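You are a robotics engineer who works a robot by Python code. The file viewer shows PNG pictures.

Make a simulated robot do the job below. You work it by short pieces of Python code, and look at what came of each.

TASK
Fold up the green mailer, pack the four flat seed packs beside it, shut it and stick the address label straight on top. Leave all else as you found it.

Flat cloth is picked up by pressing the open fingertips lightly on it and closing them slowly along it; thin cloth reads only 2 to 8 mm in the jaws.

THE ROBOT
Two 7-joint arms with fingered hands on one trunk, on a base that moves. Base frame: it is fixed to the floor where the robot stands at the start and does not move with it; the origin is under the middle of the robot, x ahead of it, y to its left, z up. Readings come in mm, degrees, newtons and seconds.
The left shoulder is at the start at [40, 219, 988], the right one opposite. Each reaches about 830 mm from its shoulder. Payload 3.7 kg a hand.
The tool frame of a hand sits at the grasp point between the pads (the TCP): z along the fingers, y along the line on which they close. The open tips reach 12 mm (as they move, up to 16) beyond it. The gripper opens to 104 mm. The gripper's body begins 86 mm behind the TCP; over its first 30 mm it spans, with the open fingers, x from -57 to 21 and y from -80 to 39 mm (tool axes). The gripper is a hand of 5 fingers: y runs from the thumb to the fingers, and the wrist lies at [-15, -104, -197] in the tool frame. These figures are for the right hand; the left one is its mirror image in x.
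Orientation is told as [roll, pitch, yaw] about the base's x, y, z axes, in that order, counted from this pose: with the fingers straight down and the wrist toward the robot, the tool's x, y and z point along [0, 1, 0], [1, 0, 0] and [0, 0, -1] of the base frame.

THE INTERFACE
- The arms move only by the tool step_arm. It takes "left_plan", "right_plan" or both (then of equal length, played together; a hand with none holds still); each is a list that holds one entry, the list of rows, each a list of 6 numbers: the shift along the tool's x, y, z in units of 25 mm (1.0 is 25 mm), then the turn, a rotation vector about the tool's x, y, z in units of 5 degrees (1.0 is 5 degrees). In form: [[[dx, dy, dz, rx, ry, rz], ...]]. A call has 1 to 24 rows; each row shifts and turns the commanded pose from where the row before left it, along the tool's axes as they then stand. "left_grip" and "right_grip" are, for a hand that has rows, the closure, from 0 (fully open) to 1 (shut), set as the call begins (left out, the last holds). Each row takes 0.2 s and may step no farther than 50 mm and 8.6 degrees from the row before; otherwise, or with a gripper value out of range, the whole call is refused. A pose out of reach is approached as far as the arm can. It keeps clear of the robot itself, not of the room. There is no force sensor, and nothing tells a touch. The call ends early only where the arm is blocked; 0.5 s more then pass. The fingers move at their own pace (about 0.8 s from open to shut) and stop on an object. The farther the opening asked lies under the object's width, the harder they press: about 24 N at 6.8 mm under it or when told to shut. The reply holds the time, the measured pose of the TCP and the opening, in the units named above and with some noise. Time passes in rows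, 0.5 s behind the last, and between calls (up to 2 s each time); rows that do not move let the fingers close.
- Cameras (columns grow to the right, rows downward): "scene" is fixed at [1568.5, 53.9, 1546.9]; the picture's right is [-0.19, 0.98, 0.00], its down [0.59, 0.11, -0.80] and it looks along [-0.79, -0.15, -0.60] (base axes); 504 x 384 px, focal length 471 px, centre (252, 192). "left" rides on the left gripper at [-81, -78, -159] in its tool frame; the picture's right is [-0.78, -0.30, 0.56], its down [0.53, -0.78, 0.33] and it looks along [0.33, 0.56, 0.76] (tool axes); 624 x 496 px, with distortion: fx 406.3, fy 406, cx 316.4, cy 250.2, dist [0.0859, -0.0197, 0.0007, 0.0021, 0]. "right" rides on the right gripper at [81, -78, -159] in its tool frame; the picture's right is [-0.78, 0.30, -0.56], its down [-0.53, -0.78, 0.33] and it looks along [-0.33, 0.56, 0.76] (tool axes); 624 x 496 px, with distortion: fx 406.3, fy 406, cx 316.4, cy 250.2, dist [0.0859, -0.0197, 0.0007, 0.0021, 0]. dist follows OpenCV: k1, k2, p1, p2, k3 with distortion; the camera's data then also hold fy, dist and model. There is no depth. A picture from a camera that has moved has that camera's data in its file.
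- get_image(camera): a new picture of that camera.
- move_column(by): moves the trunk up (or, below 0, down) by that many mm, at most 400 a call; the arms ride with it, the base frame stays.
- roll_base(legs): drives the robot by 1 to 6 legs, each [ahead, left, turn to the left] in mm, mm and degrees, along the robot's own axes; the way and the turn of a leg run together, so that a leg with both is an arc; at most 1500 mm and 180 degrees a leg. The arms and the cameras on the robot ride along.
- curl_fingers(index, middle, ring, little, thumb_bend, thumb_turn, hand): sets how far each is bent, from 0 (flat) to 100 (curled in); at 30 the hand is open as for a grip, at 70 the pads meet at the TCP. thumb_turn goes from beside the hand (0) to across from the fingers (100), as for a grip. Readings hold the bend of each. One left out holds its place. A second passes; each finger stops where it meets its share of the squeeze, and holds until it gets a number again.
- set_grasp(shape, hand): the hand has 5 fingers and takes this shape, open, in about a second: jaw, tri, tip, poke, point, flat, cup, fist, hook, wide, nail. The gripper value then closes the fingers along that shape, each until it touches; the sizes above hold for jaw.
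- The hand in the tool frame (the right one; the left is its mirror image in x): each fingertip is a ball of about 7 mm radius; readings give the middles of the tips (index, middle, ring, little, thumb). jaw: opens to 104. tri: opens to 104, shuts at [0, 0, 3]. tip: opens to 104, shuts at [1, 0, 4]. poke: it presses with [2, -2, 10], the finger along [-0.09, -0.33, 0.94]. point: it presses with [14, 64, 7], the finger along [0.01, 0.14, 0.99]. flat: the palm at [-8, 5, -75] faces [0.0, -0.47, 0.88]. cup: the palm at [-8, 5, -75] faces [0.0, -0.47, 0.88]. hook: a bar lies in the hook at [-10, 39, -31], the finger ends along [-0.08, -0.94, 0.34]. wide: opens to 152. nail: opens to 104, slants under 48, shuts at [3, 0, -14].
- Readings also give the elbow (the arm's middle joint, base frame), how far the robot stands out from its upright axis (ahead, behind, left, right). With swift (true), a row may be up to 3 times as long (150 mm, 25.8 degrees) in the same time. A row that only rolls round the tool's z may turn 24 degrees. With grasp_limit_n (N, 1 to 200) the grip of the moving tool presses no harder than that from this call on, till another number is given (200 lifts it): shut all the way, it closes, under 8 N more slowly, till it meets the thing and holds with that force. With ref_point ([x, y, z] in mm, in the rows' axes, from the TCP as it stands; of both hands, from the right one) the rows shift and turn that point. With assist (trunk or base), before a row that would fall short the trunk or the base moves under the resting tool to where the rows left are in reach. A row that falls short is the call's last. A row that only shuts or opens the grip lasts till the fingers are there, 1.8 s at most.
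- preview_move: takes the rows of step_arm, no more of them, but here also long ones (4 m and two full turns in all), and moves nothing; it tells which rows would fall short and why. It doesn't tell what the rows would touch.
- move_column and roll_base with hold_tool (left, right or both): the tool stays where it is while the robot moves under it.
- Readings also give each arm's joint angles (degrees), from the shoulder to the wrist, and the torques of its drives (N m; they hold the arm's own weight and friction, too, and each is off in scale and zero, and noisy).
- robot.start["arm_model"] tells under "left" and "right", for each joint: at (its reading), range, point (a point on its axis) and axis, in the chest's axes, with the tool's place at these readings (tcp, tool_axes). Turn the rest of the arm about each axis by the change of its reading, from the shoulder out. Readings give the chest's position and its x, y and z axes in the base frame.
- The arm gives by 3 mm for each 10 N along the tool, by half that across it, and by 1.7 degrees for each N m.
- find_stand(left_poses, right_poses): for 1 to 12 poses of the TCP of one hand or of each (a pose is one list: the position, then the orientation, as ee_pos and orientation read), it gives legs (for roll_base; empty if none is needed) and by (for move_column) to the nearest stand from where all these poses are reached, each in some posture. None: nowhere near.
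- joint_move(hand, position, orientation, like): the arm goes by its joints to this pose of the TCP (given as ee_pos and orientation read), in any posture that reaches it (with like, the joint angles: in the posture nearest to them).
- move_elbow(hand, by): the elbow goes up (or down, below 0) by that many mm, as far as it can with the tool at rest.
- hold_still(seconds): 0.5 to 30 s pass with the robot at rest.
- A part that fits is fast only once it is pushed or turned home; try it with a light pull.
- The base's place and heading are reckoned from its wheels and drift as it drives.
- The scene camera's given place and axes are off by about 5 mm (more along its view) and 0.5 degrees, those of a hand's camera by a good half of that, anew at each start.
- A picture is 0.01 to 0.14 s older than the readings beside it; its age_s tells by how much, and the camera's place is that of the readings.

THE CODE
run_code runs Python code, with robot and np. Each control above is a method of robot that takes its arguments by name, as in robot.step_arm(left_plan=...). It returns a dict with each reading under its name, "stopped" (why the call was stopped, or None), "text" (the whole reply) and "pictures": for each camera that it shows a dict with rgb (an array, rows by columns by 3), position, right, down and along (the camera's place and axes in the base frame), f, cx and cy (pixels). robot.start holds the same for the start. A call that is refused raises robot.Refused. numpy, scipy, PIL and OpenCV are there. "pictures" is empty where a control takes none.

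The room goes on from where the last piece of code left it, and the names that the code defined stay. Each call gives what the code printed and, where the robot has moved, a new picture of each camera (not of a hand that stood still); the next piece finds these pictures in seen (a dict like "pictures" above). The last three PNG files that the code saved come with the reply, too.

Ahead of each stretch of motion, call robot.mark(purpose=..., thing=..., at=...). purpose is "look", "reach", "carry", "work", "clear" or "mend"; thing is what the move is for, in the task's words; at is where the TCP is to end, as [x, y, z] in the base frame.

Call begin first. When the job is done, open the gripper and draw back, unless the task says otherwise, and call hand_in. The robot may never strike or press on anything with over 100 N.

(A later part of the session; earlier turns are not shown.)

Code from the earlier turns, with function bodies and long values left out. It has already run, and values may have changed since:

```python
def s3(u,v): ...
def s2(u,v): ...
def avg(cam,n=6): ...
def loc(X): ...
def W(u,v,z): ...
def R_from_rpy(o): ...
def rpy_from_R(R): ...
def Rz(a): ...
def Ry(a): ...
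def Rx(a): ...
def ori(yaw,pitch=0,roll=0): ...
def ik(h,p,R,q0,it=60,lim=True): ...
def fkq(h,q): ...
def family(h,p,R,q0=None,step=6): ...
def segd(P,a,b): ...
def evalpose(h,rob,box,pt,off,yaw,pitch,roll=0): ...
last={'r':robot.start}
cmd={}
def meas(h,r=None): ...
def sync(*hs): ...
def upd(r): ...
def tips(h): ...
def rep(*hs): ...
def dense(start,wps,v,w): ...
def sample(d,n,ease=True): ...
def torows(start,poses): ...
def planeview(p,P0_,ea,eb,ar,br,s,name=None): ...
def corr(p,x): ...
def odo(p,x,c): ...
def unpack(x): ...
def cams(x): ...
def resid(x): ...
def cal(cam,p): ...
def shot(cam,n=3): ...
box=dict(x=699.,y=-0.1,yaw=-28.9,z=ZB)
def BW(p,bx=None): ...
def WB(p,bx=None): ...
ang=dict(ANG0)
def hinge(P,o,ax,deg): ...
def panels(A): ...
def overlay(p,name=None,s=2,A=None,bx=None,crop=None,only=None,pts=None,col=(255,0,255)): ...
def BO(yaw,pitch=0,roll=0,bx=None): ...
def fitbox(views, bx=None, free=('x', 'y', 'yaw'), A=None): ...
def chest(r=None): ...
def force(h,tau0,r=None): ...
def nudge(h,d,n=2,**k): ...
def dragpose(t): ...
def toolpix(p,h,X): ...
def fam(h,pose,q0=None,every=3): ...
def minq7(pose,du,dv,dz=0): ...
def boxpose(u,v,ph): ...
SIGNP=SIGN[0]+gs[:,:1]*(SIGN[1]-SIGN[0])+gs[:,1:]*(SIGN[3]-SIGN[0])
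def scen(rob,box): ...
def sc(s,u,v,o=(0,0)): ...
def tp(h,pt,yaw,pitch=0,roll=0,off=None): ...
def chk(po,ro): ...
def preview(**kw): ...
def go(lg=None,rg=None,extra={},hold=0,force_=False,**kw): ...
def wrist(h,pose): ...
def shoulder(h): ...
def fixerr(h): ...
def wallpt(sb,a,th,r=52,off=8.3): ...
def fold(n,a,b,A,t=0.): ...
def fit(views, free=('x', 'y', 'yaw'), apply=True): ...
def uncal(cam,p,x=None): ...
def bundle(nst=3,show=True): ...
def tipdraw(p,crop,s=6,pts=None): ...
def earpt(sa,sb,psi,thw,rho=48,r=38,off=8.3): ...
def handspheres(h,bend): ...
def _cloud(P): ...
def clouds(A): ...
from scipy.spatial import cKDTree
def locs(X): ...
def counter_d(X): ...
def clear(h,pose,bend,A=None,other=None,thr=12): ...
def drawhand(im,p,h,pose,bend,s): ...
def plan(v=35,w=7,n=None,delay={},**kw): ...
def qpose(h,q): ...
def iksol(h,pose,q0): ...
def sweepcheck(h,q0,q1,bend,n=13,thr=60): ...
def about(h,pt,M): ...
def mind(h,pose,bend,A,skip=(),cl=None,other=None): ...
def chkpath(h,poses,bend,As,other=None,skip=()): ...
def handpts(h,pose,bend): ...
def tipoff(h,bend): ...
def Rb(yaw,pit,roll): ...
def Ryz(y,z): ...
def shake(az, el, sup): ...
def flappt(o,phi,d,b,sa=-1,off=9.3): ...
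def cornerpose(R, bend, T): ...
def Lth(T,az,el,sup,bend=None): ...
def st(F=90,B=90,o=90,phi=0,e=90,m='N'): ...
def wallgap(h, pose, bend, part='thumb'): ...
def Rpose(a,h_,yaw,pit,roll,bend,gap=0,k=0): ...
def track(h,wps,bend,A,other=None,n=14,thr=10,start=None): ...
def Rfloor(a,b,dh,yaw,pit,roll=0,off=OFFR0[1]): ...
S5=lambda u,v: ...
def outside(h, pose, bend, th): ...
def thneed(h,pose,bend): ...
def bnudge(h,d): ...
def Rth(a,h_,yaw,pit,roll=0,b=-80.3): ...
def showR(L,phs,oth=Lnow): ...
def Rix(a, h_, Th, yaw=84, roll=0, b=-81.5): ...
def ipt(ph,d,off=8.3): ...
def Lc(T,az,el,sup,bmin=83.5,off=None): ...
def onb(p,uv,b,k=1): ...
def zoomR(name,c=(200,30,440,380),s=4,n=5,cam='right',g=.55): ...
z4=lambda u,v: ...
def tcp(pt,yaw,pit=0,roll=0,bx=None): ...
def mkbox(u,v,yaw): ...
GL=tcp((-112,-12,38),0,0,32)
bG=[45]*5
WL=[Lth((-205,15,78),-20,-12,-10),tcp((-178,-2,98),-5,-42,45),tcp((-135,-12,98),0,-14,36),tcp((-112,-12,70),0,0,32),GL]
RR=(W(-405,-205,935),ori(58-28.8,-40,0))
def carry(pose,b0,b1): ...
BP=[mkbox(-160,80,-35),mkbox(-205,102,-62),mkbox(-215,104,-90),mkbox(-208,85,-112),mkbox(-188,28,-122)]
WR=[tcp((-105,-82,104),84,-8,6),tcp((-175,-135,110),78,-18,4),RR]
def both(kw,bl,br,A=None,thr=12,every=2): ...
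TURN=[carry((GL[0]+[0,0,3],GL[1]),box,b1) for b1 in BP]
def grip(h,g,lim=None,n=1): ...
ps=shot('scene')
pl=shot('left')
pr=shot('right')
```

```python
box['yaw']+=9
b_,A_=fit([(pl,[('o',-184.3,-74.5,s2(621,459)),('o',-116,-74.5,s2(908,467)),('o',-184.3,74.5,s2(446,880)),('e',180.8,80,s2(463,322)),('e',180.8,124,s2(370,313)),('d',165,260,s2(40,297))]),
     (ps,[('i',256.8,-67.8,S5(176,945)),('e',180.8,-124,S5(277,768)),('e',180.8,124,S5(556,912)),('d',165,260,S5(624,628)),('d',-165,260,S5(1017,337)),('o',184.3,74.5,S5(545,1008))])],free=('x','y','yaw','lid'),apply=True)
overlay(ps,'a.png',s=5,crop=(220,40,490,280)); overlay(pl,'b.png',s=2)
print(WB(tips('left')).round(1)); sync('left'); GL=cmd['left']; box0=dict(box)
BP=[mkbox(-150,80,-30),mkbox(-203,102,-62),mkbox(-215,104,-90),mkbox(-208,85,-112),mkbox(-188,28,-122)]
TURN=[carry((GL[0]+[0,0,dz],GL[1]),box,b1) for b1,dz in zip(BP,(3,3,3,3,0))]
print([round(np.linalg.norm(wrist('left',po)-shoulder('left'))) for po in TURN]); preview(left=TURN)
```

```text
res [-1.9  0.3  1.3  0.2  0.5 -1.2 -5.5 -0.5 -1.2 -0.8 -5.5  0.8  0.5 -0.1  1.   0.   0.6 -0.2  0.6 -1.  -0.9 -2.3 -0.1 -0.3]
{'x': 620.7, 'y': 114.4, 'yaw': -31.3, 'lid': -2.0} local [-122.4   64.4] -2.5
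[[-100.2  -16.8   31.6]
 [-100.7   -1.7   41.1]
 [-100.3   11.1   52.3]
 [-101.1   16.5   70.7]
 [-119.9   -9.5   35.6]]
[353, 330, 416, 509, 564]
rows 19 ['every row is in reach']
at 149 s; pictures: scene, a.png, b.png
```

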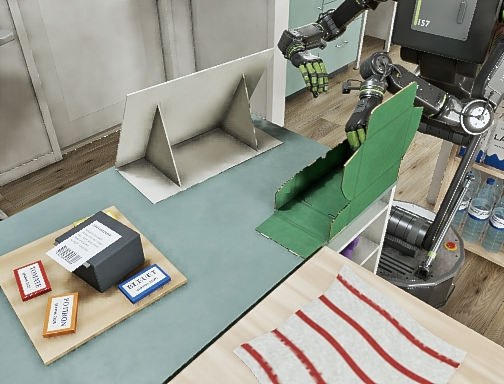

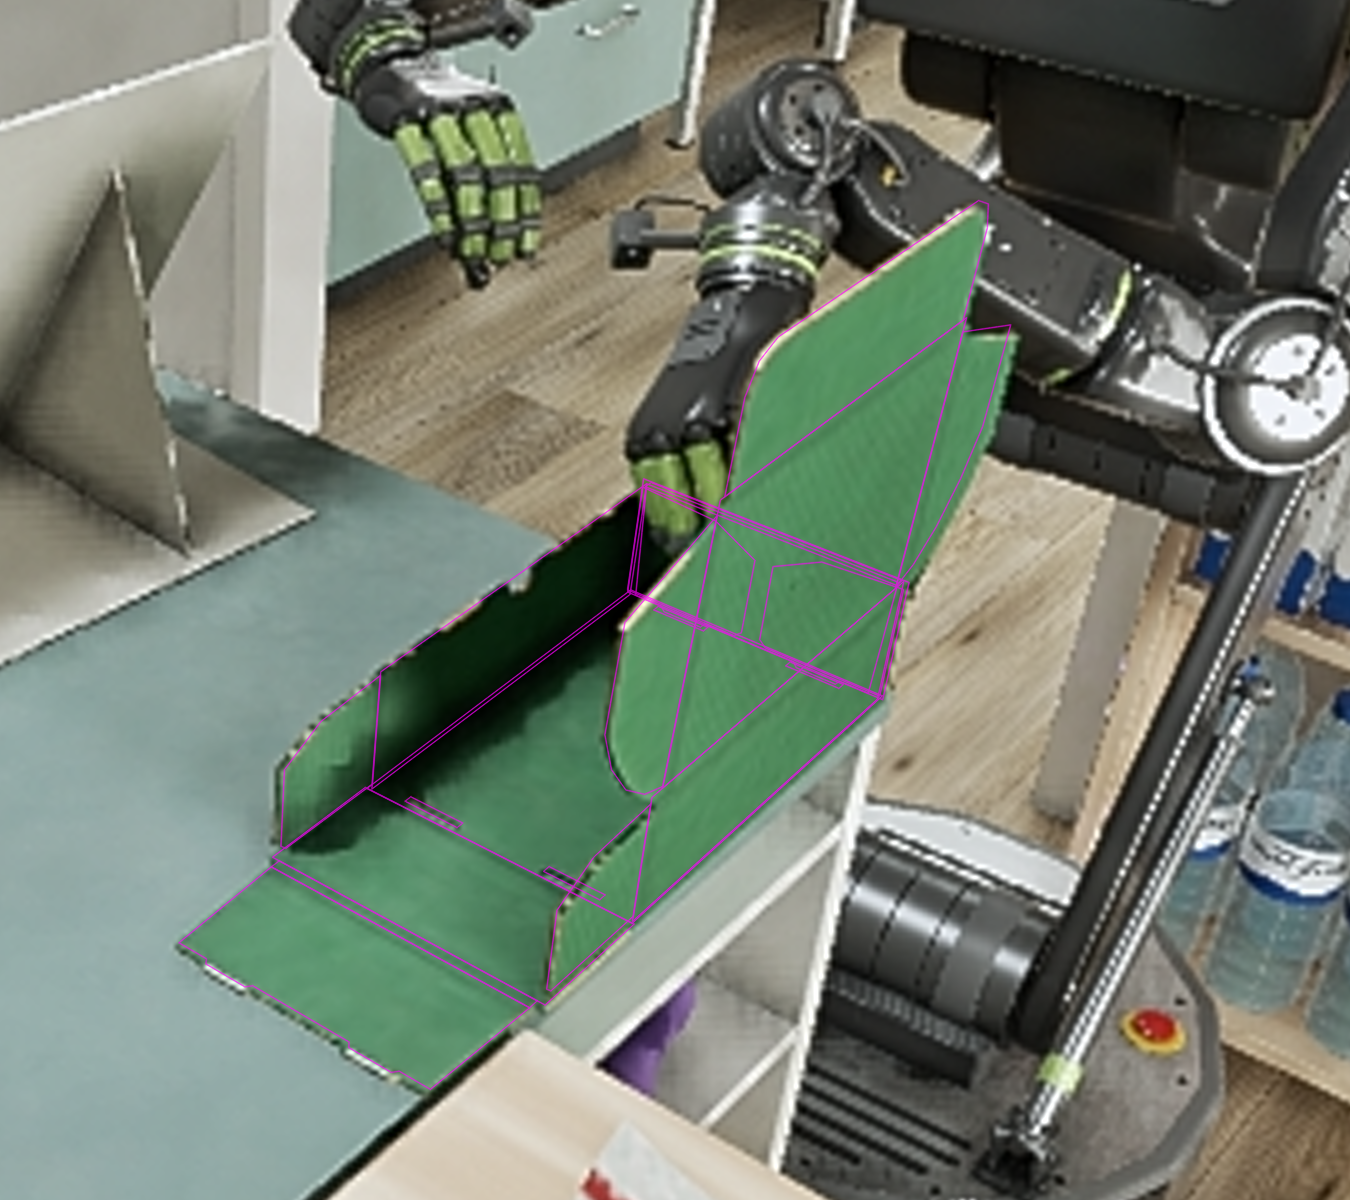

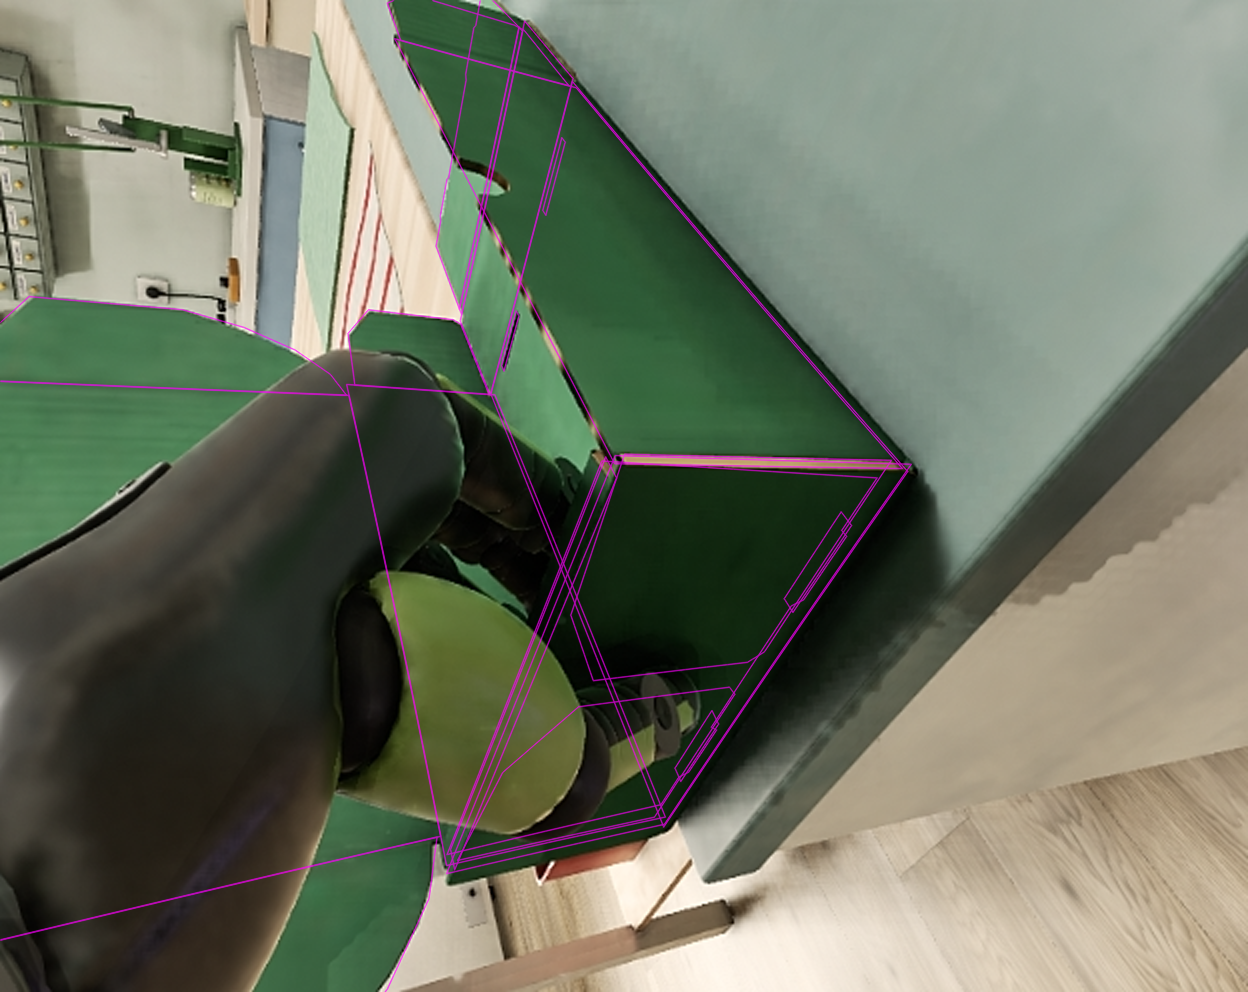

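```python
robot.mark(purpose='carry',thing='green mailer',at=[float(x) for x in TURN[-1][0]])
go(left=TURN,v=30,w=6.5)
rep('left'); print(last['r']['left_fingertips'])
box.update(BP[-1])
ps=shot('scene'); pl=shot('left'); pr=shot('right')
overlay(ps,'a.png',s=5,crop=(220,40,490,280)); overlay(pl,'b.png',s=2); overlay(pr,'c.png',s=2);
```

```text
left P [634.9 177.  904. ] err [-0.1 -0.8  2.1] [ 0.  0. -0.] gap 2.5 bend [70.0, 70.0, 71.0, 71.0, 67.0, 100.0] 
   q [59.8, 20.6, -44.8, 53.4, 93.4, -84.4, -121.9] elbow [494.4, 509.4, 1063.6]
t 153.8 chest [68.9, 380.2, 1201.2] base [66.9, 381.3, -29.1]
[[-6.6, 8.8, 3.9], [11.8, 6.7, 4.3], [26.7, 3.5, -0.3], [41.9, 3.6, -11.8], [0.3, -11.7, 2.1]]
at 154 s; pictures: scene, left, a.png, b.png, c.png
```

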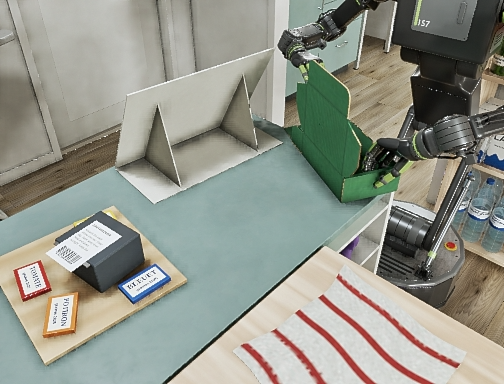

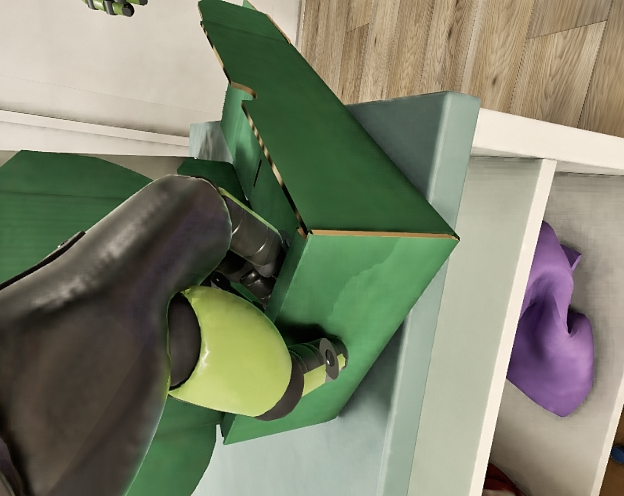

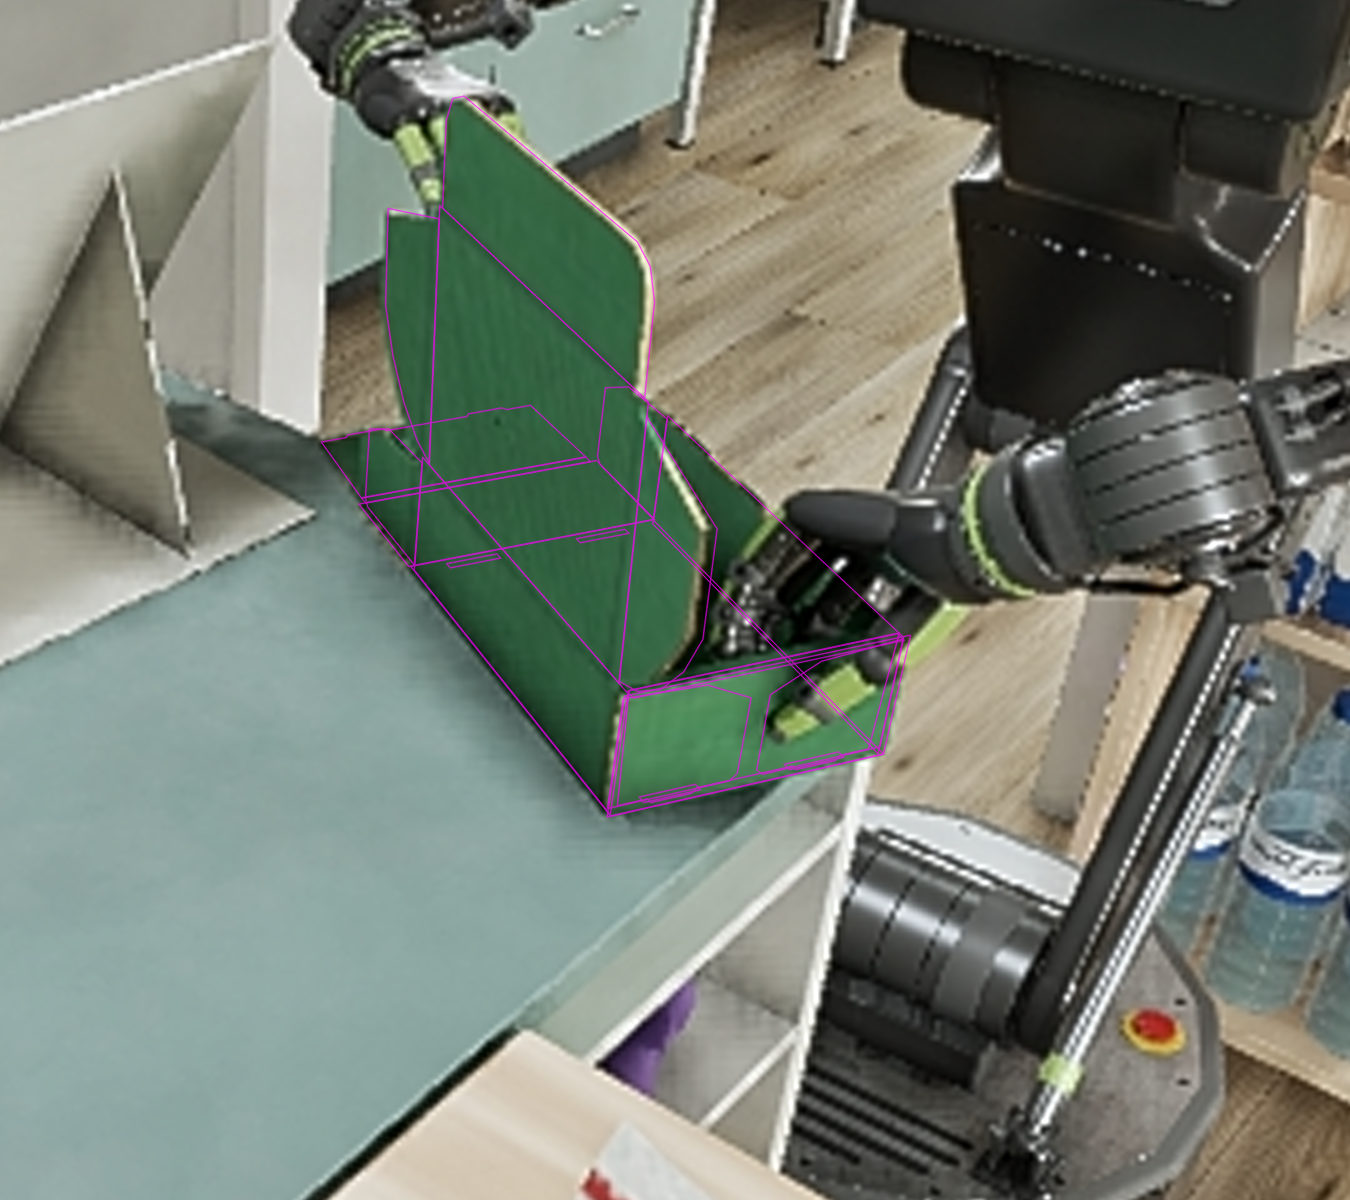

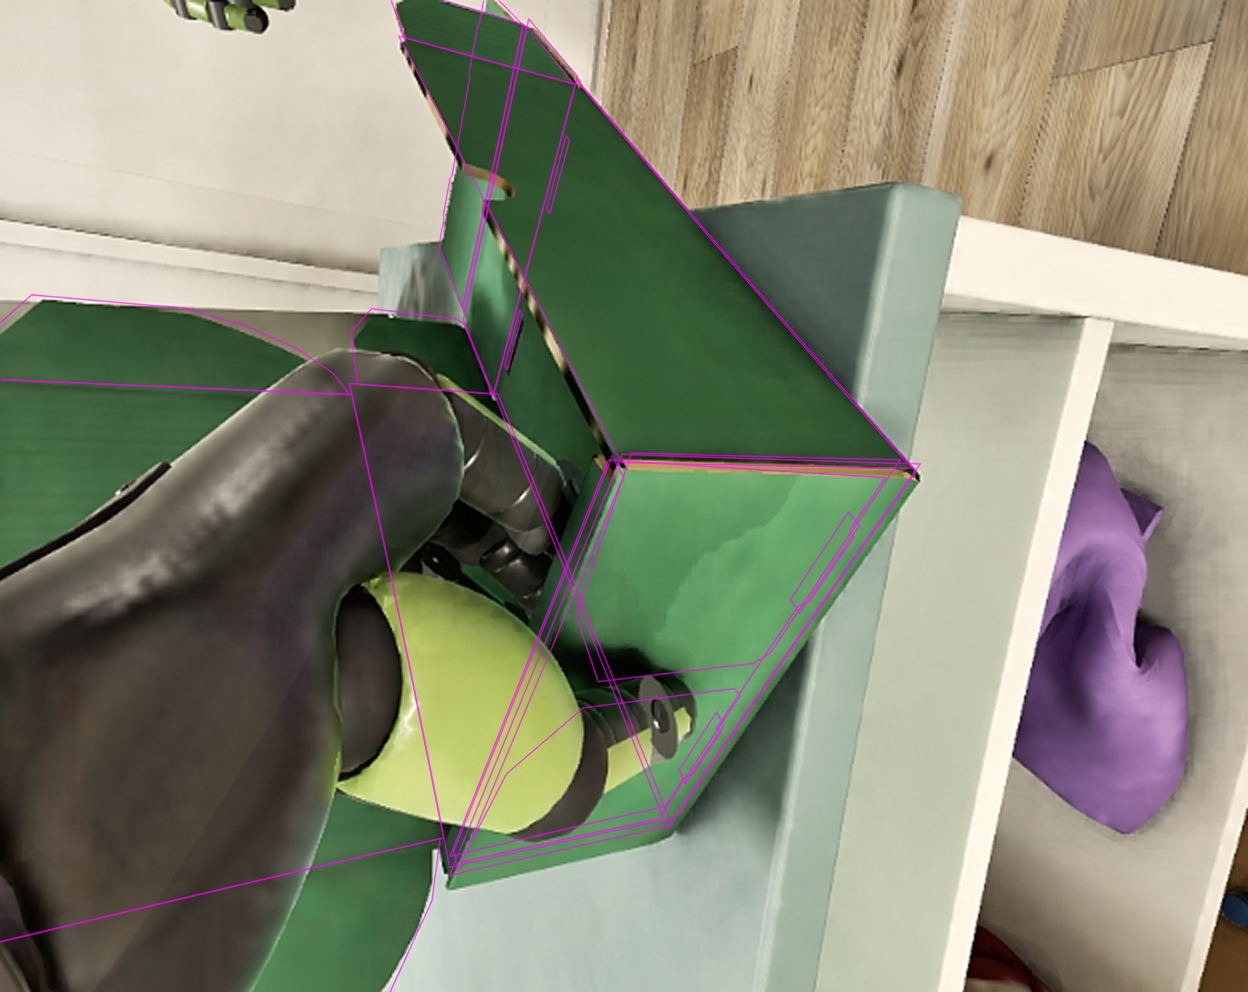

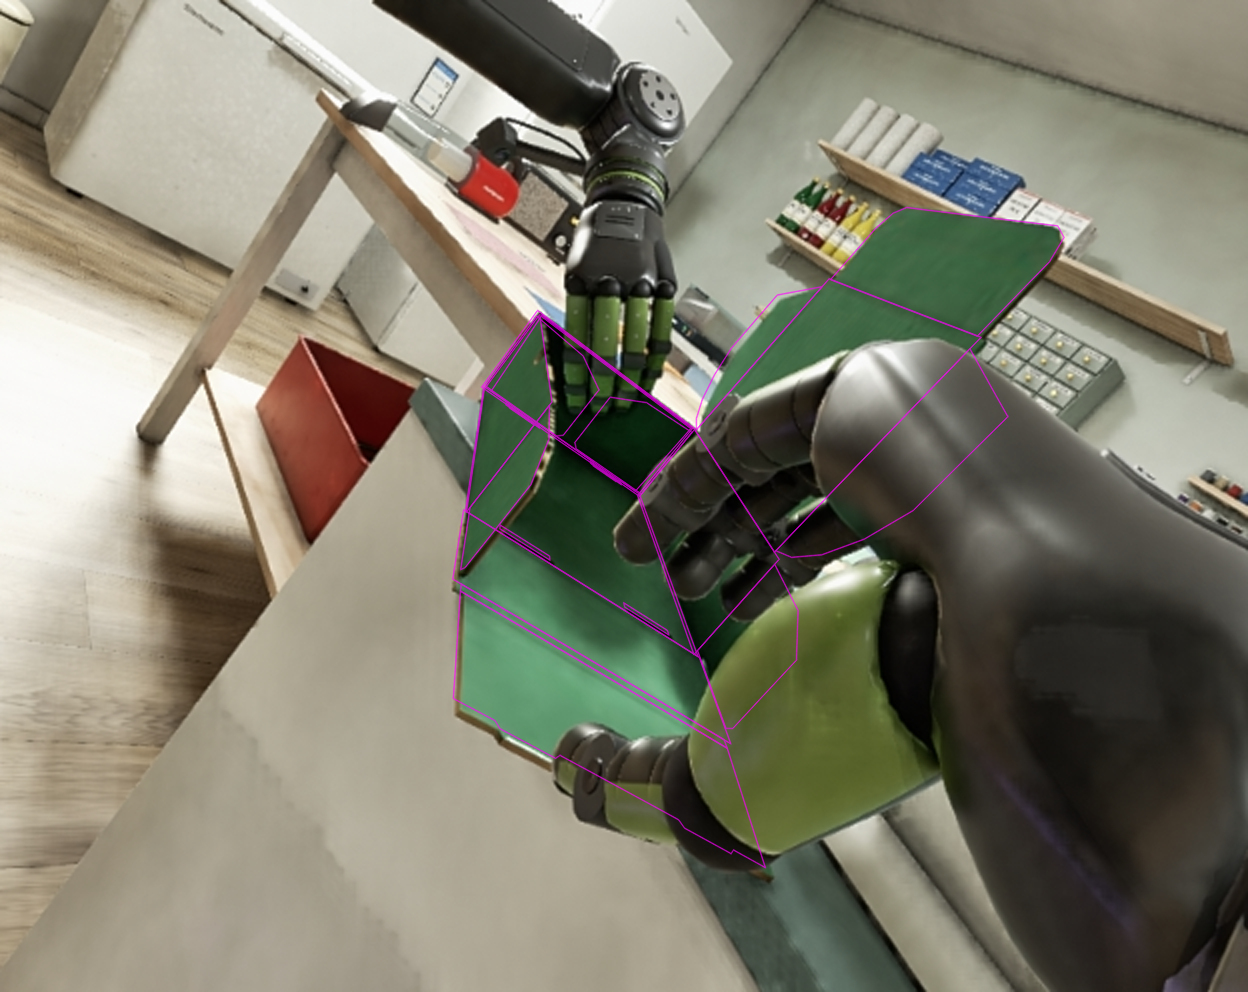

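```python
offR=np.array(last['r']['right_fingertips']); bR=[54]*5
def earpose(sb,psi,yaw,pit,roll,rho=43,hh=38,gap=0):
    R=BO(180+yaw,pit,roll); Rb_=Rz(-box['yaw'])@R; t=np.radians(psi)
    e=np.array([np.cos(t),-sb*np.sin(t),0]); n=np.array([np.sin(t),sb*np.cos(t),0]); H=np.array([112.6,sb*73.5,0])
    d=(offR[:4]-offR[1])@Rb_.T; dn=d@n; de=d@e
    m=(rho+de<72)&(hh+d[:,2]<66); k=np.where(m,dn,99).argmin()
    mid=H+e*rho+n*(8.3+gap-dn[k])+[0,0,hh]
    return (BW(mid)-R@offR[1],R)
def signd(h,pose,bend):
    X,r,nm=handpts(h,pose,bend); return (cKDTree(SIGNP).query(locs(X))[0]-r).min()
for sb,key in ((-1,'eFF'),(1,'eBF')):
  for psi in (0,65,130):
    A={**ang,key:psi}; 
    if sb>0: A['eFF']=72
    cl={k:cKDTree(c) for k,c in clouds(A).items()}; res=[]
    for yaw in (-40,-25,-10,5,20):
      for pit in (-30,-15,0):
        for roll in (-30,-15,0,15):
          po=earpose(sb,psi,yaw,pit,roll,hh=40)
          m=mind('right',po,bR,None,skip=[(key,'index3'),(key,'middle3'),(key,'ring3'),(key,'little3')],cl=cl)
          res.append((round(min(m[0],signd('right',po,bR)-30),1),str(m[1]),round(signd('right',po,bR)),yaw,pit,roll))
    res.sort(reverse=True); print(key,psi,[(float(x[0]),)+x[1:] for x in res[:6]])
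```

```text
eFF 0 [(12.4, 'ring2~eFF', 252, -10, -30, -15), (12.2, 'ring2~eFF', 250, -10, -15, -15), (11.8, 'little2~eFF', 239, 5, -30, -15), (10.9, 'little2~eFF', 236, 5, -15, -15), (10.7, 'little2~eFF', 200, 20, 0, -15), (10.5, 'little2~eFF', 234, 5, 0, -15)]
eFF 65 [(4.8, 'thumb2~iF', 45, 20, -30, 15), (4.4, 'ring2~eFF', 94, 20, -15, 0), (4.0, 'ring2~eFF', 141, 20, -15, -15), (4.0, 'ring2~eFF', 45, 20, -15, 15), (3.8, 'ring2~eFF', 144, 20, 0, -15), (3.3, 'ring2~eFF', 95, 20, 0, 0)]
eFF 130 [(0.3, 'index2~eFF', 189, -40, -30, 15), (-0.3, 'index2~eFF', 169, -25, -30, 15), (-0.4, 'index2~eFF', 179, -40, -15, 15), (-0.6, 'index2~eFF', 116, -10, -30, 15), (-0.9, 'index2~eFF', 150, -40, 0, 15), (-1.7, 'index2~eFF', 61, 5, -30, 15)]
eBF 0 [(2.4, 'index1~dF', 57, -40, -15, 15), (1.7, 'index2~eBF', 41, -25, -30, 15), (1.0, 'index2~eBF', 68, -40, -30, 15), (-0.1, 'index2~eBF', 30, -25, -15, 15), (-1.2, 'index2~eBF', 55, -25, -15, 0), (-2.3, 'index1~dF', 43, -40, 0, 15)]
eBF 65 [(0.2, 'index2~eBF', 112, -40, -30, 15), (-0.3, 'index2~eBF', 94, -25, -30, 15), (-0.7, 'index2~eBF', 67, -10, -30, 15), (-1.6, 'index2~eBF', 103, -40, -15, 15), (-2.9, 'index2~eBF', 65, 5, -30, 0), (-3.2, 'index2~eBF', 126, -40, -30, 0)]
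eBF 130 [(7.4, 'ring2~eBF', 67, 20, 0, -15), (7.3, 'ring2~eBF', 63, 20, -15, -15), (3.6, 'ring2~eBF', 99, 5, 0, -15), (3.4, 'ring2~eBF', 103, 5, -15, -15), (2.0, 'ring2~eBF', 102, 20, -15, -30), (1.4, 'palm~dF', 57, 5, -15, 0)]
at 154 s; pictures: none, as the robot has not moved
```

```python
def earpose(sb,psi,yaw,pit,roll,rho=43,hh=40,gap=0):
    R=BO(180+yaw,pit,roll); t=np.radians(psi)
    e=np.array([np.cos(t),-sb*np.sin(t),0]); n=np.array([np.sin(t),sb*np.cos(t),0]); H=np.array([112.6,sb*73.5,0])
    P=BW(H+e*rho+n*30+[0,0,hh])-R@offR[1]; X,r,nm=handpts('right',(P,R),bR); Xb=WB(X)-H; de=Xb@e; dn=Xb@n
    top=np.interp(de,[0,43,68],[64.5,62,49]); ex=np.hypot(np.maximum(0,np.maximum(de-68,-de)),np.maximum(0,Xb[:,2]-top))
    m=(ex<r)&~np.char.startswith(nm,'thumb'); d=dn[m]-np.sqrt(r[m]**2-ex[m]**2)-1.3
    return (P-Rz(box['yaw'])@n*(d.min()-gap),R)
FE=[(0,-10,-22,-10,50,40,10),(12,-10,-22,-10,50,40,0),(50,-10,-22,-5,45,40,0),(90,-14,-22,3,42,40,0),(115,-20,-22,8,44,40,0),(131,-24,-22,10,50,40,0)]
BE=[(0,-28,-25,8,52,40,10),(15,-28,-25,6,50,40,0),(55,-22,-24,0,46,40,0),(90,-10,-20,-10,44,40,0),(115,0,-17,-17,42,40,0),(131,5,-15,-20,44,40,0)]
FP=[earpose(-1,*x) for x in FE]; BPs=[earpose(1,*x) for x in BE]
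Lnow=(meas('left'),[70]*5)
for po,x in zip(FP,FE): print(WB(po[0]+offR[:4]@po[1].T).round()[[0,2]].tolist(),clear('right',po,bR,{**ang,'eFF':x[0]},thr=10),round(signd('right',po,bR)))
for po,x in zip(BPs,BE): print(WB(po[0]+offR[:4]@po[1].T).round()[[0,2]].tolist(),clear('right',po,bR,{**ang,'eFF':72,'eBF':x[0]},thr=10),round(signd('right',po,bR)))
print(WB(tips('right')).round())
```

```text
[[159.0, -124.0, 36.0], [165.0, -93.0, 46.0]] ['little3~eFF 2'] 244
[[163.0, -102.0, 36.0], [169.0, -71.0, 46.0]] ['little3~eFF 0'] 222
[[152.0, -68.0, 38.0], [158.0, -35.0, 45.0]] ['thumb2~iF 8', 'ring3~eFF 0'] 184
[[126.0, -49.0, 40.0], [133.0, -16.0, 43.0]] ['thumb2~oF 10', 'index2~eFF 0'] 163
[[110.0, -41.0, 41.0], [119.0, -8.0, 41.0]] ['index2~eFF -0'] 161
[[93.0, -36.0, 42.0], [104.0, -4.0, 41.0]] ['index2~eFF -0'] 161
[[158.0, 91.0, 41.0], [171.0, 122.0, 41.0]] ['thumb2~iF 8', 'index2~eBF 9'] 44
[[160.0, 70.0, 41.0], [174.0, 100.0, 42.0]] ['thumb2~iF 8', 'index2~eBF -0', 'thumb2~counter 10'] 64
[[155.0, 35.0, 39.0], [166.0, 66.0, 43.0]] ['thumb2~iF 7', 'index2~eBF 0'] 97
[[127.0, 13.0, 36.0], [134.0, 44.0, 46.0]] ['thumb2~oF 9', 'thumb2~rF 10', 'index2~eBF -0'] 122
[[109.0, 12.0, 34.0], [111.0, 42.0, 48.0]] ['ring2~eBF -0'] 123
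[[100.0, 10.0, 33.0], [99.0, 40.0, 48.0]] ['little3~eBF -0'] 117
[[289. -66.  86.]
 [289. -49.  87.]
 [289. -33.  91.]
 [297. -17. 100.]
 [331. -60.  50.]]
at 154 s; pictures: none, as the robot has not moved
```

```python
def Rf(pt,yaw,pit,roll,k=0,off=None):
    R=BO(180+yaw,pit,roll); return (BW(pt)-R@(offR[k] if off is None else off),R)
sync()
A1_=[Rf((215,-128,50),-8,-26,-8)]+FP
track('right',A1_[:2],bR,ang,thr=12,n=7)
robot.mark(purpose='work',thing='far front ear of the green mailer',at=[float(x) for x in FP[-1][0]])
go(right=A1_,left=[(cmd['left'][0]+[0,0,-4.5],cmd['left'][1])],v=24)
rep('left','right'); print(WB(tips('right')).round(1))
ps=shot('scene'); pl=shot('left'); pr=shot('right'); ang['eFF']=131
overlay(pl,'b.png',s=2); overlay(pr,'c.png',s=2);
```

```text
[304. -73.  67.] []
[286. -95.  59.] []
[ 267. -112.   51.] []
[ 248. -123.   44.] []
[ 228. -129.   38.] []
[ 201. -127.   33.] ['little3~eFF 11']
[ 186. -124.   31.] ['little3~eFF 2']
Traceback (most recent call last):
  File "code116", line 7, in <module>
    go(right=A1_,left=[(cmd['left'][0]+[0,0,-4.5],cmd['left'][1])],v=24)
    ~~^^^^^^^^^^^^^^^^^^^^^^^^^^^^^^^^^^^^^^^^^^^^^^^^^^^^^^^^^^^^^^^^^^
  File "code35", line 12, in go
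    if t!=['every row is in reach'] and not force_: raise RuntimeError(str(t))
                                                    ^^^^^^^^^^^^^^^^^^^^^^^^^^
RuntimeError: ['right hand would fall short: row 5 (row 5: joint 4 at its end (1 is at the shoulder); short by 5.0 mm and 1.0 degrees; another posture of the arm reaches the last pose; with assist the robot looks for a place from which the rows are in reach)']
at 154 s; pictures: scene
```

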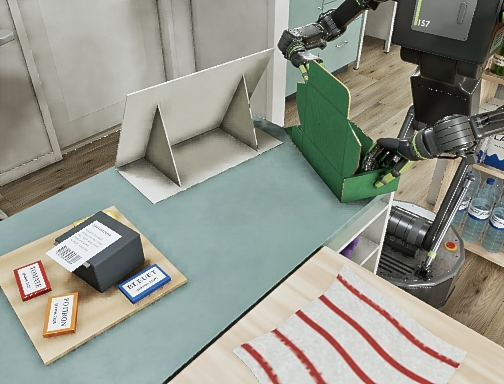

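```python
FE=[(0,10,-22,-6,48,40,10),(12,8,-22,-5,48,40,0),(50,0,-22,-2,45,40,0),(90,-12,-22,4,42,40,0),(115,-20,-22,8,44,40,0),(131,-24,-22,10,50,40,0)]
FP=[earpose(-1,*x) for x in FE]
A1_=[Rf((205,-133,48),10,-25,-6)]+FP
for po,x in zip(FP,FE): print(WB(po[0]+offR[:4]@po[1].T).round()[[0,2,3]].tolist(),clear('right',po,bR,{**ang,'eFF':x[0]},thr=10),round(np.linalg.norm(wrist('right',po)-shoulder('right'))))
track('right',A1_[:2],bR,ang,thr=12,n=7); preview(right=A1_,v=24)
```

```text
[[163.0, -139.0, 37.0], [158.0, -107.0, 45.0], [160.0, -91.0, 58.0]] [] 284
[[169.0, -117.0, 38.0], [165.0, -84.0, 45.0], [168.0, -69.0, 58.0]] ['little3~eFF 0'] 296
[[157.0, -70.0, 39.0], [157.0, -37.0, 44.0], [161.0, -21.0, 56.0]] ['thumb2~iF 9', 'ring2~eFF -0'] 322
[[126.0, -49.0, 40.0], [131.0, -16.0, 42.0], [138.0, -0.0, 53.0]] ['thumb2~oF 10', 'index2~eFF 0'] 333
[[110.0, -41.0, 41.0], [119.0, -8.0, 41.0], [128.0, 7.0, 51.0]] ['index2~eFF -0'] 335
[[93.0, -36.0, 42.0], [104.0, -4.0, 41.0], [114.0, 11.0, 50.0]] ['index2~eFF -0'] 341
[304. -71.  67.] []
[286. -89.  60.] []
[ 266. -104.   52.] []
[ 246. -115.   46.] []
[ 226. -124.   39.] []
[ 201. -128.   34.] ['little3~eFF 11']
[ 189. -128.   31.] ['little3~eFF 10']
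rows 14 ['every row is in reach']
at 154 s; pictures: scene
```

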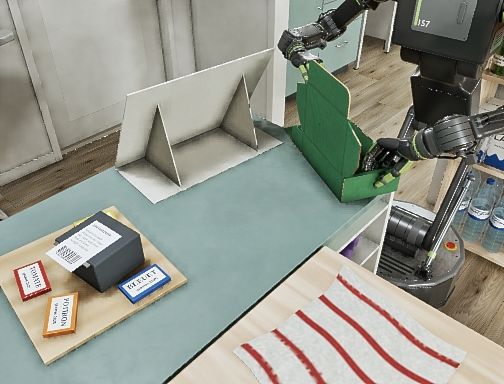

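```python
robot.mark(purpose='work',thing='far front ear of the green mailer',at=[float(x) for x in FP[-1][0]])
go(right=A1_,left=[(cmd['left'][0]+[0,0,-4.5],cmd['left'][1])],v=24)
rep('left','right'); print(WB(tips('right')).round(1))
ps=shot('scene'); pl=shot('left'); pr=shot('right'); ang['eFF']=131
overlay(pl,'b.png',s=2); overlay(pr,'c.png',s=2);
```

```text
left P [644.8 182.9 900.8] err [9.9 5.9 1.3] [-0.2 -0.7  1.2] gap 4.0 bend [72.0, 72.0, 72.0, 71.0, 66.0, 100.0] 
   q [59.9, 20.9, -44.5, 52.4, 92.8, -83.7, -122.7] elbow [493.7, 511.1, 1063.5]
right P [417.2  87.6 898.7] err [-4.5 -3.   1.2] [-0.1 -0.8 -0.2] gap 37.0 bend [65.0, 54.0, 54.0, 54.0, 55.0, 100.0] 
   q [7.6, 25.6, -17.3, 121.1, 43.0, -58.1, -2.6] elbow [-17.9, 24.9, 915.3]
t 157.1 chest [69.2, 380.4, 1198.8] base [66.8, 381.3, -29.1]
[[109.3 -39.3  39.5]
 [104.4 -18.8  41.7]
 [109.3  -3.7  42.6]
 [118.8  12.2  51.6]
 [148.1 -50.1  20.7]]
at 158 s; pictures: scene, right, left, b.png, c.png
```

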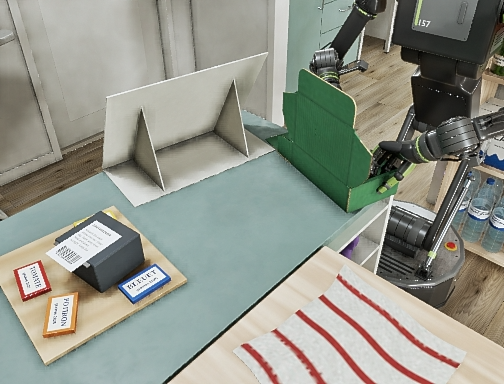

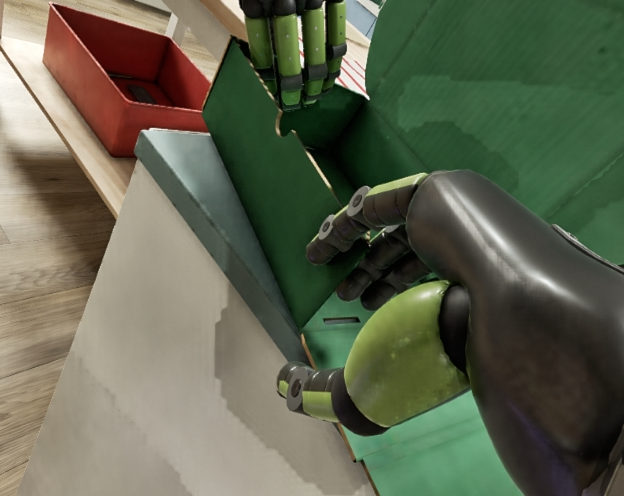

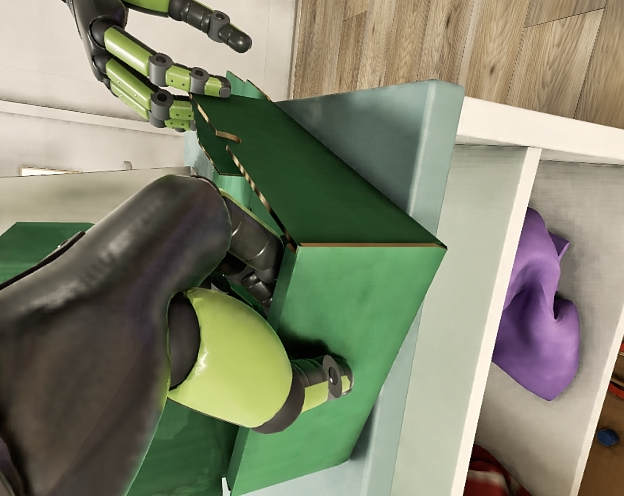

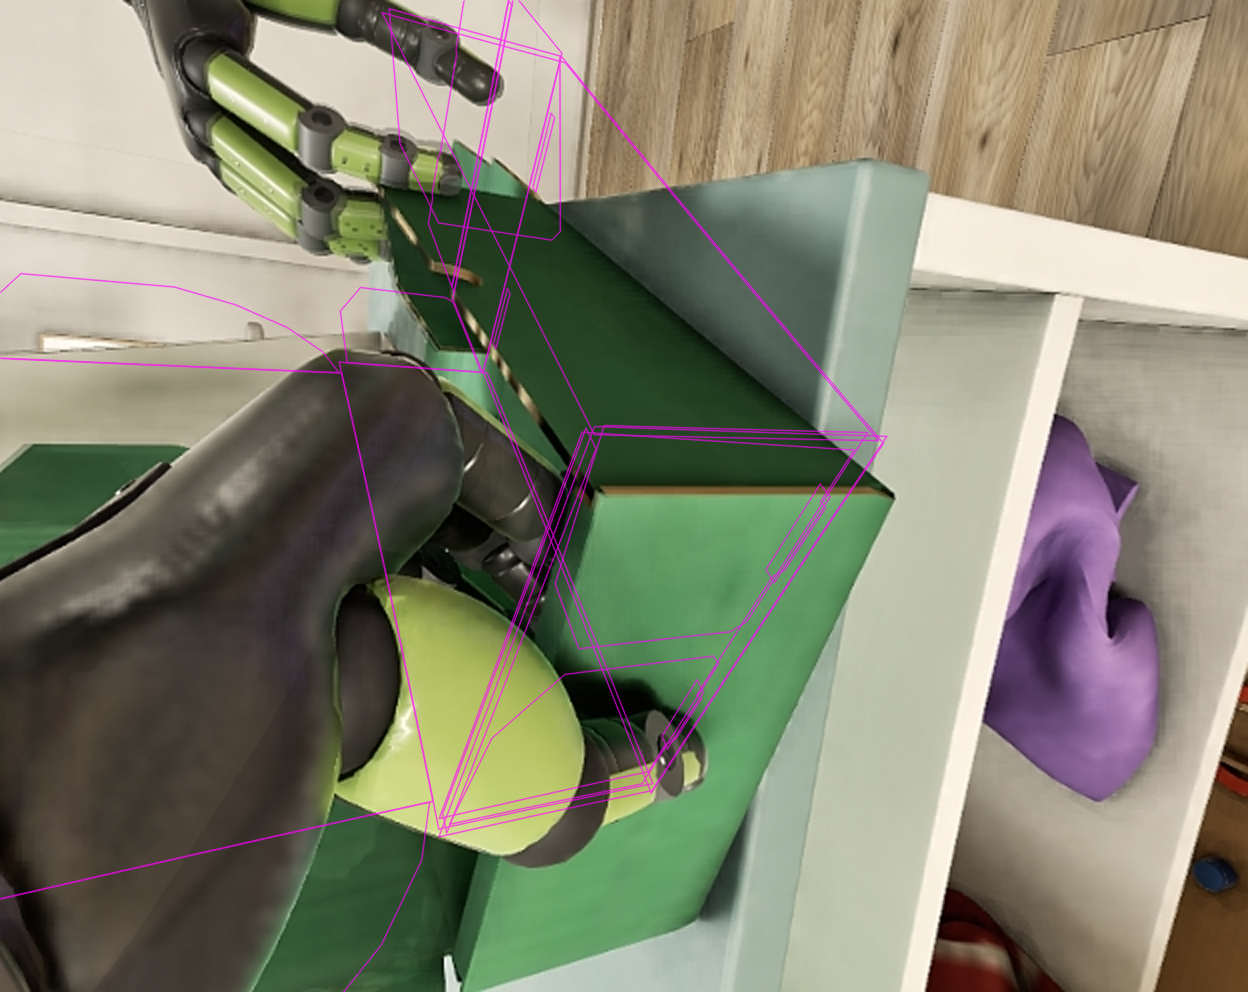

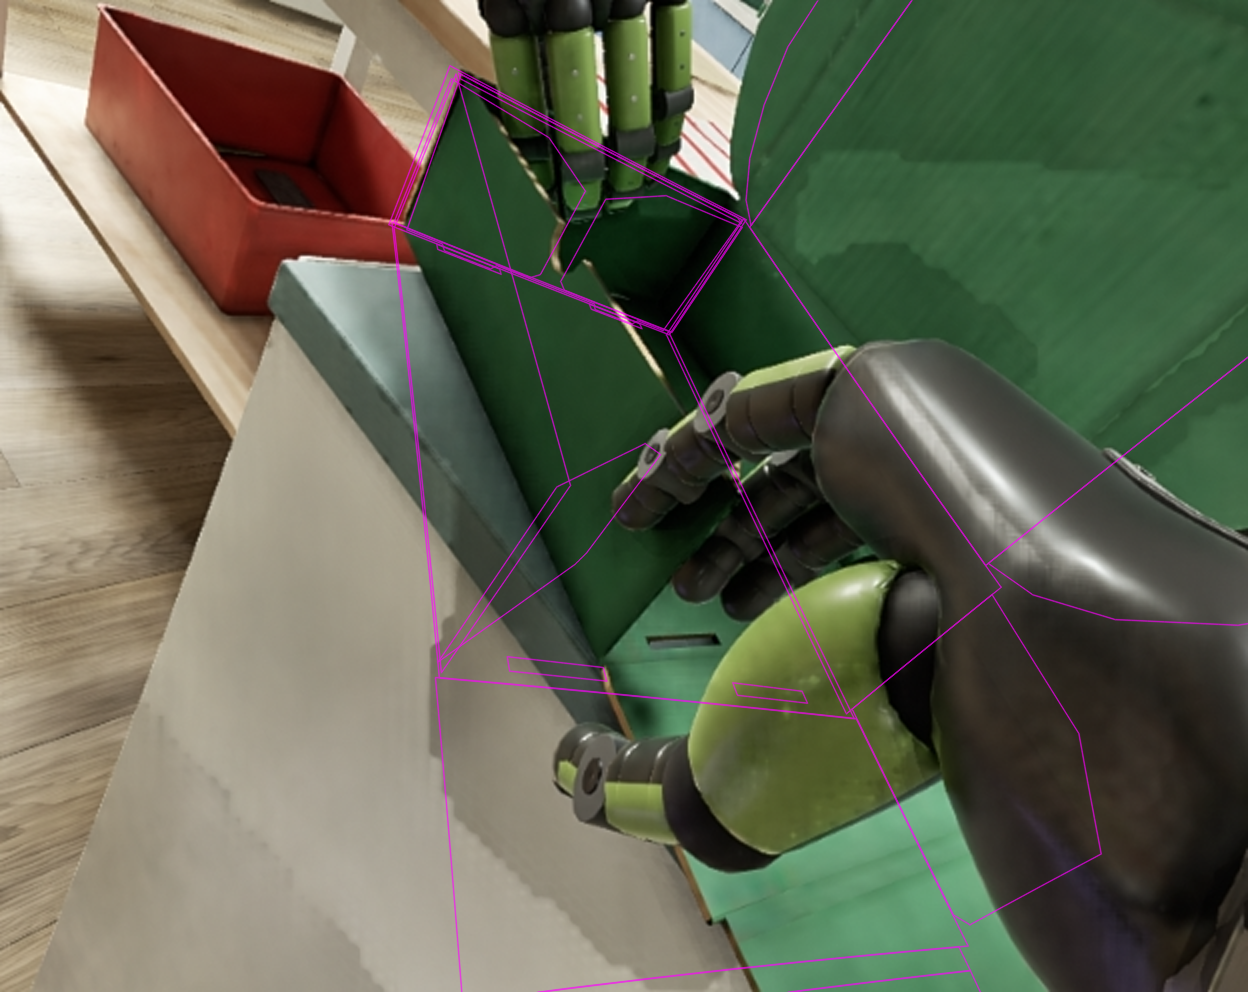

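```python
import inspect
ps=robot.get_image(camera='scene')['pictures']['scene']
pl=robot.get_image(camera='left')['pictures']['left']
pr=robot.get_image(camera='right')['pictures']['right']
from PIL import Image
Image.fromarray(ps['rgb']).resize((1260,960),Image.LANCZOS).save('s.png')
Image.fromarray(pl['rgb']).resize((1248,992),Image.LANCZOS).save('l.png')
Image.fromarray(pr['rgb']).resize((1248,992),Image.LANCZOS).save('r.png')
names=[k for k,v in globals().items() if callable(v) and getattr(v,'__module__',None) in (None,'__main__', __name__) and not k.startswith('_')]
print(names)
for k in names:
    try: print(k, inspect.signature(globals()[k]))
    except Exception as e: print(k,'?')
print(box,ang)
```

```text
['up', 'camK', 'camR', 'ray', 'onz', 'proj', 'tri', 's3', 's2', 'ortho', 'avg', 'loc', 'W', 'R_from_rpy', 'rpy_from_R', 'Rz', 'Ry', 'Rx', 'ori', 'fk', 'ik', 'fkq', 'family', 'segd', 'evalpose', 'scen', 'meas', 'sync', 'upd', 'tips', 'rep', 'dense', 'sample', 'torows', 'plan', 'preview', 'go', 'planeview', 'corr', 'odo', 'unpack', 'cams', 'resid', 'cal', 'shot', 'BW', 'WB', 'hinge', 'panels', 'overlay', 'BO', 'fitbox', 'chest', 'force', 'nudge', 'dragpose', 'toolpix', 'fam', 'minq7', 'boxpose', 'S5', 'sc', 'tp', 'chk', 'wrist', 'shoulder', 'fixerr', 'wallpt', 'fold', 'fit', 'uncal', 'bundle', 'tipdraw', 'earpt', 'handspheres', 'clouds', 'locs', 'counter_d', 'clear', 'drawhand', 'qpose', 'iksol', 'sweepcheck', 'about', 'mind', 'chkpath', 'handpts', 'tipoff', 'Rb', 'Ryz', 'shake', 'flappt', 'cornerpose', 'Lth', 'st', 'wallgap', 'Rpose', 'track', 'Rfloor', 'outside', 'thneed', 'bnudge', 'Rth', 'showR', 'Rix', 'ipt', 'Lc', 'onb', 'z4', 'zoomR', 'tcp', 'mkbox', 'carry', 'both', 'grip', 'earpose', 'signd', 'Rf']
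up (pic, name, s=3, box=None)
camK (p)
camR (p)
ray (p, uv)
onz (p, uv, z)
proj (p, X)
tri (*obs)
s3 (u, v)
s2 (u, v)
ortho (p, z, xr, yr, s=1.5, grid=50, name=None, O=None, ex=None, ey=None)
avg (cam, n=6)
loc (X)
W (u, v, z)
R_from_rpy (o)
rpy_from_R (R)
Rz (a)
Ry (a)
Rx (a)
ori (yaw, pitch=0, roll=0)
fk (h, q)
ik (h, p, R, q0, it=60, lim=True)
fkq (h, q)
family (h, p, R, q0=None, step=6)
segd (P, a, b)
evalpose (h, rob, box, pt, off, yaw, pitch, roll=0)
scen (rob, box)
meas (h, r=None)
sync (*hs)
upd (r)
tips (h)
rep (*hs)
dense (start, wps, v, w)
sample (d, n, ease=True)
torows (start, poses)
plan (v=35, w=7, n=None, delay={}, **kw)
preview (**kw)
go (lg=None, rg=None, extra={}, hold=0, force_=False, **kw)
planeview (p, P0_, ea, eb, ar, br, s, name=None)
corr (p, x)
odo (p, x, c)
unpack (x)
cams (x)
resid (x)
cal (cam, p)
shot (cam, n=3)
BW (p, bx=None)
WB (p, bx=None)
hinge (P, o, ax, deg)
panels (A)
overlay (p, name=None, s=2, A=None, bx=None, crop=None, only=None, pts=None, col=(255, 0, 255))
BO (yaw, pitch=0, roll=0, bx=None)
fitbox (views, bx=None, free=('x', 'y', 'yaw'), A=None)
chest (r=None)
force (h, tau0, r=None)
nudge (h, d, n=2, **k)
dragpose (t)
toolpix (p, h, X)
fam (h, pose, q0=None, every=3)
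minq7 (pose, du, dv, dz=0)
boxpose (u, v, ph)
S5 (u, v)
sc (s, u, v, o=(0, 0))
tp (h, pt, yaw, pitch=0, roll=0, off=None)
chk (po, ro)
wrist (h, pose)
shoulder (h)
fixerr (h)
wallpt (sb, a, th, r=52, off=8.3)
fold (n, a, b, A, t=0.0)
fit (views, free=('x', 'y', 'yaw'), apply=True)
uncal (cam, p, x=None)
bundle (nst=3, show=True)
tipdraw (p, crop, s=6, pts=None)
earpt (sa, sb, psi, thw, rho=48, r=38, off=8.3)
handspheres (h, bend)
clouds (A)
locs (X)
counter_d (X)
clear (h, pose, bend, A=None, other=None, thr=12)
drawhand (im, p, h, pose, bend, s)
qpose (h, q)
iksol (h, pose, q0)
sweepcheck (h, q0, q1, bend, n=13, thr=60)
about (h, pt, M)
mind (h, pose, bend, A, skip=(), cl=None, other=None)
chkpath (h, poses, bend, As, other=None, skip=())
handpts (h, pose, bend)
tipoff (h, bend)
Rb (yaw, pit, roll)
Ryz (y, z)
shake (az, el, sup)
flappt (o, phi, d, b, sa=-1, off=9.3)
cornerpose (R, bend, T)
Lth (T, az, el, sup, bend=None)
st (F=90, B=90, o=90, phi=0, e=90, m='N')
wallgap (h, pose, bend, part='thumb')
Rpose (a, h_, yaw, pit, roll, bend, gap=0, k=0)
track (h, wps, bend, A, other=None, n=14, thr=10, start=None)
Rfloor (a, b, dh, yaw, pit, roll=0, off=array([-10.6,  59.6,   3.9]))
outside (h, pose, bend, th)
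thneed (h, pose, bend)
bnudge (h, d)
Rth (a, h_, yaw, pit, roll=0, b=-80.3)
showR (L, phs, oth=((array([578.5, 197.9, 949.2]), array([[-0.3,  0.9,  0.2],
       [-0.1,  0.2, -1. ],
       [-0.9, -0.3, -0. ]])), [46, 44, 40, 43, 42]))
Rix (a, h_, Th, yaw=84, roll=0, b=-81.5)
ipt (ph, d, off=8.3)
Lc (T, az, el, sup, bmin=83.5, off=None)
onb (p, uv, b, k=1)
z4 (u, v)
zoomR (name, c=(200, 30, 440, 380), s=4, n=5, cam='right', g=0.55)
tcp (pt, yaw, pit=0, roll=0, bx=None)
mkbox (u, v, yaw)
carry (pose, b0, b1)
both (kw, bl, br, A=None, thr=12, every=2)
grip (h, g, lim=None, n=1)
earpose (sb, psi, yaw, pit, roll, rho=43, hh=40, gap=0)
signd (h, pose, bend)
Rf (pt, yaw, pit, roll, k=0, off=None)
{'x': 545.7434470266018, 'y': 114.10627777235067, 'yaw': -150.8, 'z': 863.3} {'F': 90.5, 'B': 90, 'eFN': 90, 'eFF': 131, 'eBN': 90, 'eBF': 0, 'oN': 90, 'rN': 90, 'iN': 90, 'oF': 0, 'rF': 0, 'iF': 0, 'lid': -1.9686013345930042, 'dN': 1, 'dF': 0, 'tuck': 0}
at 158 s; pictures: s.png, l.png, r.png
```

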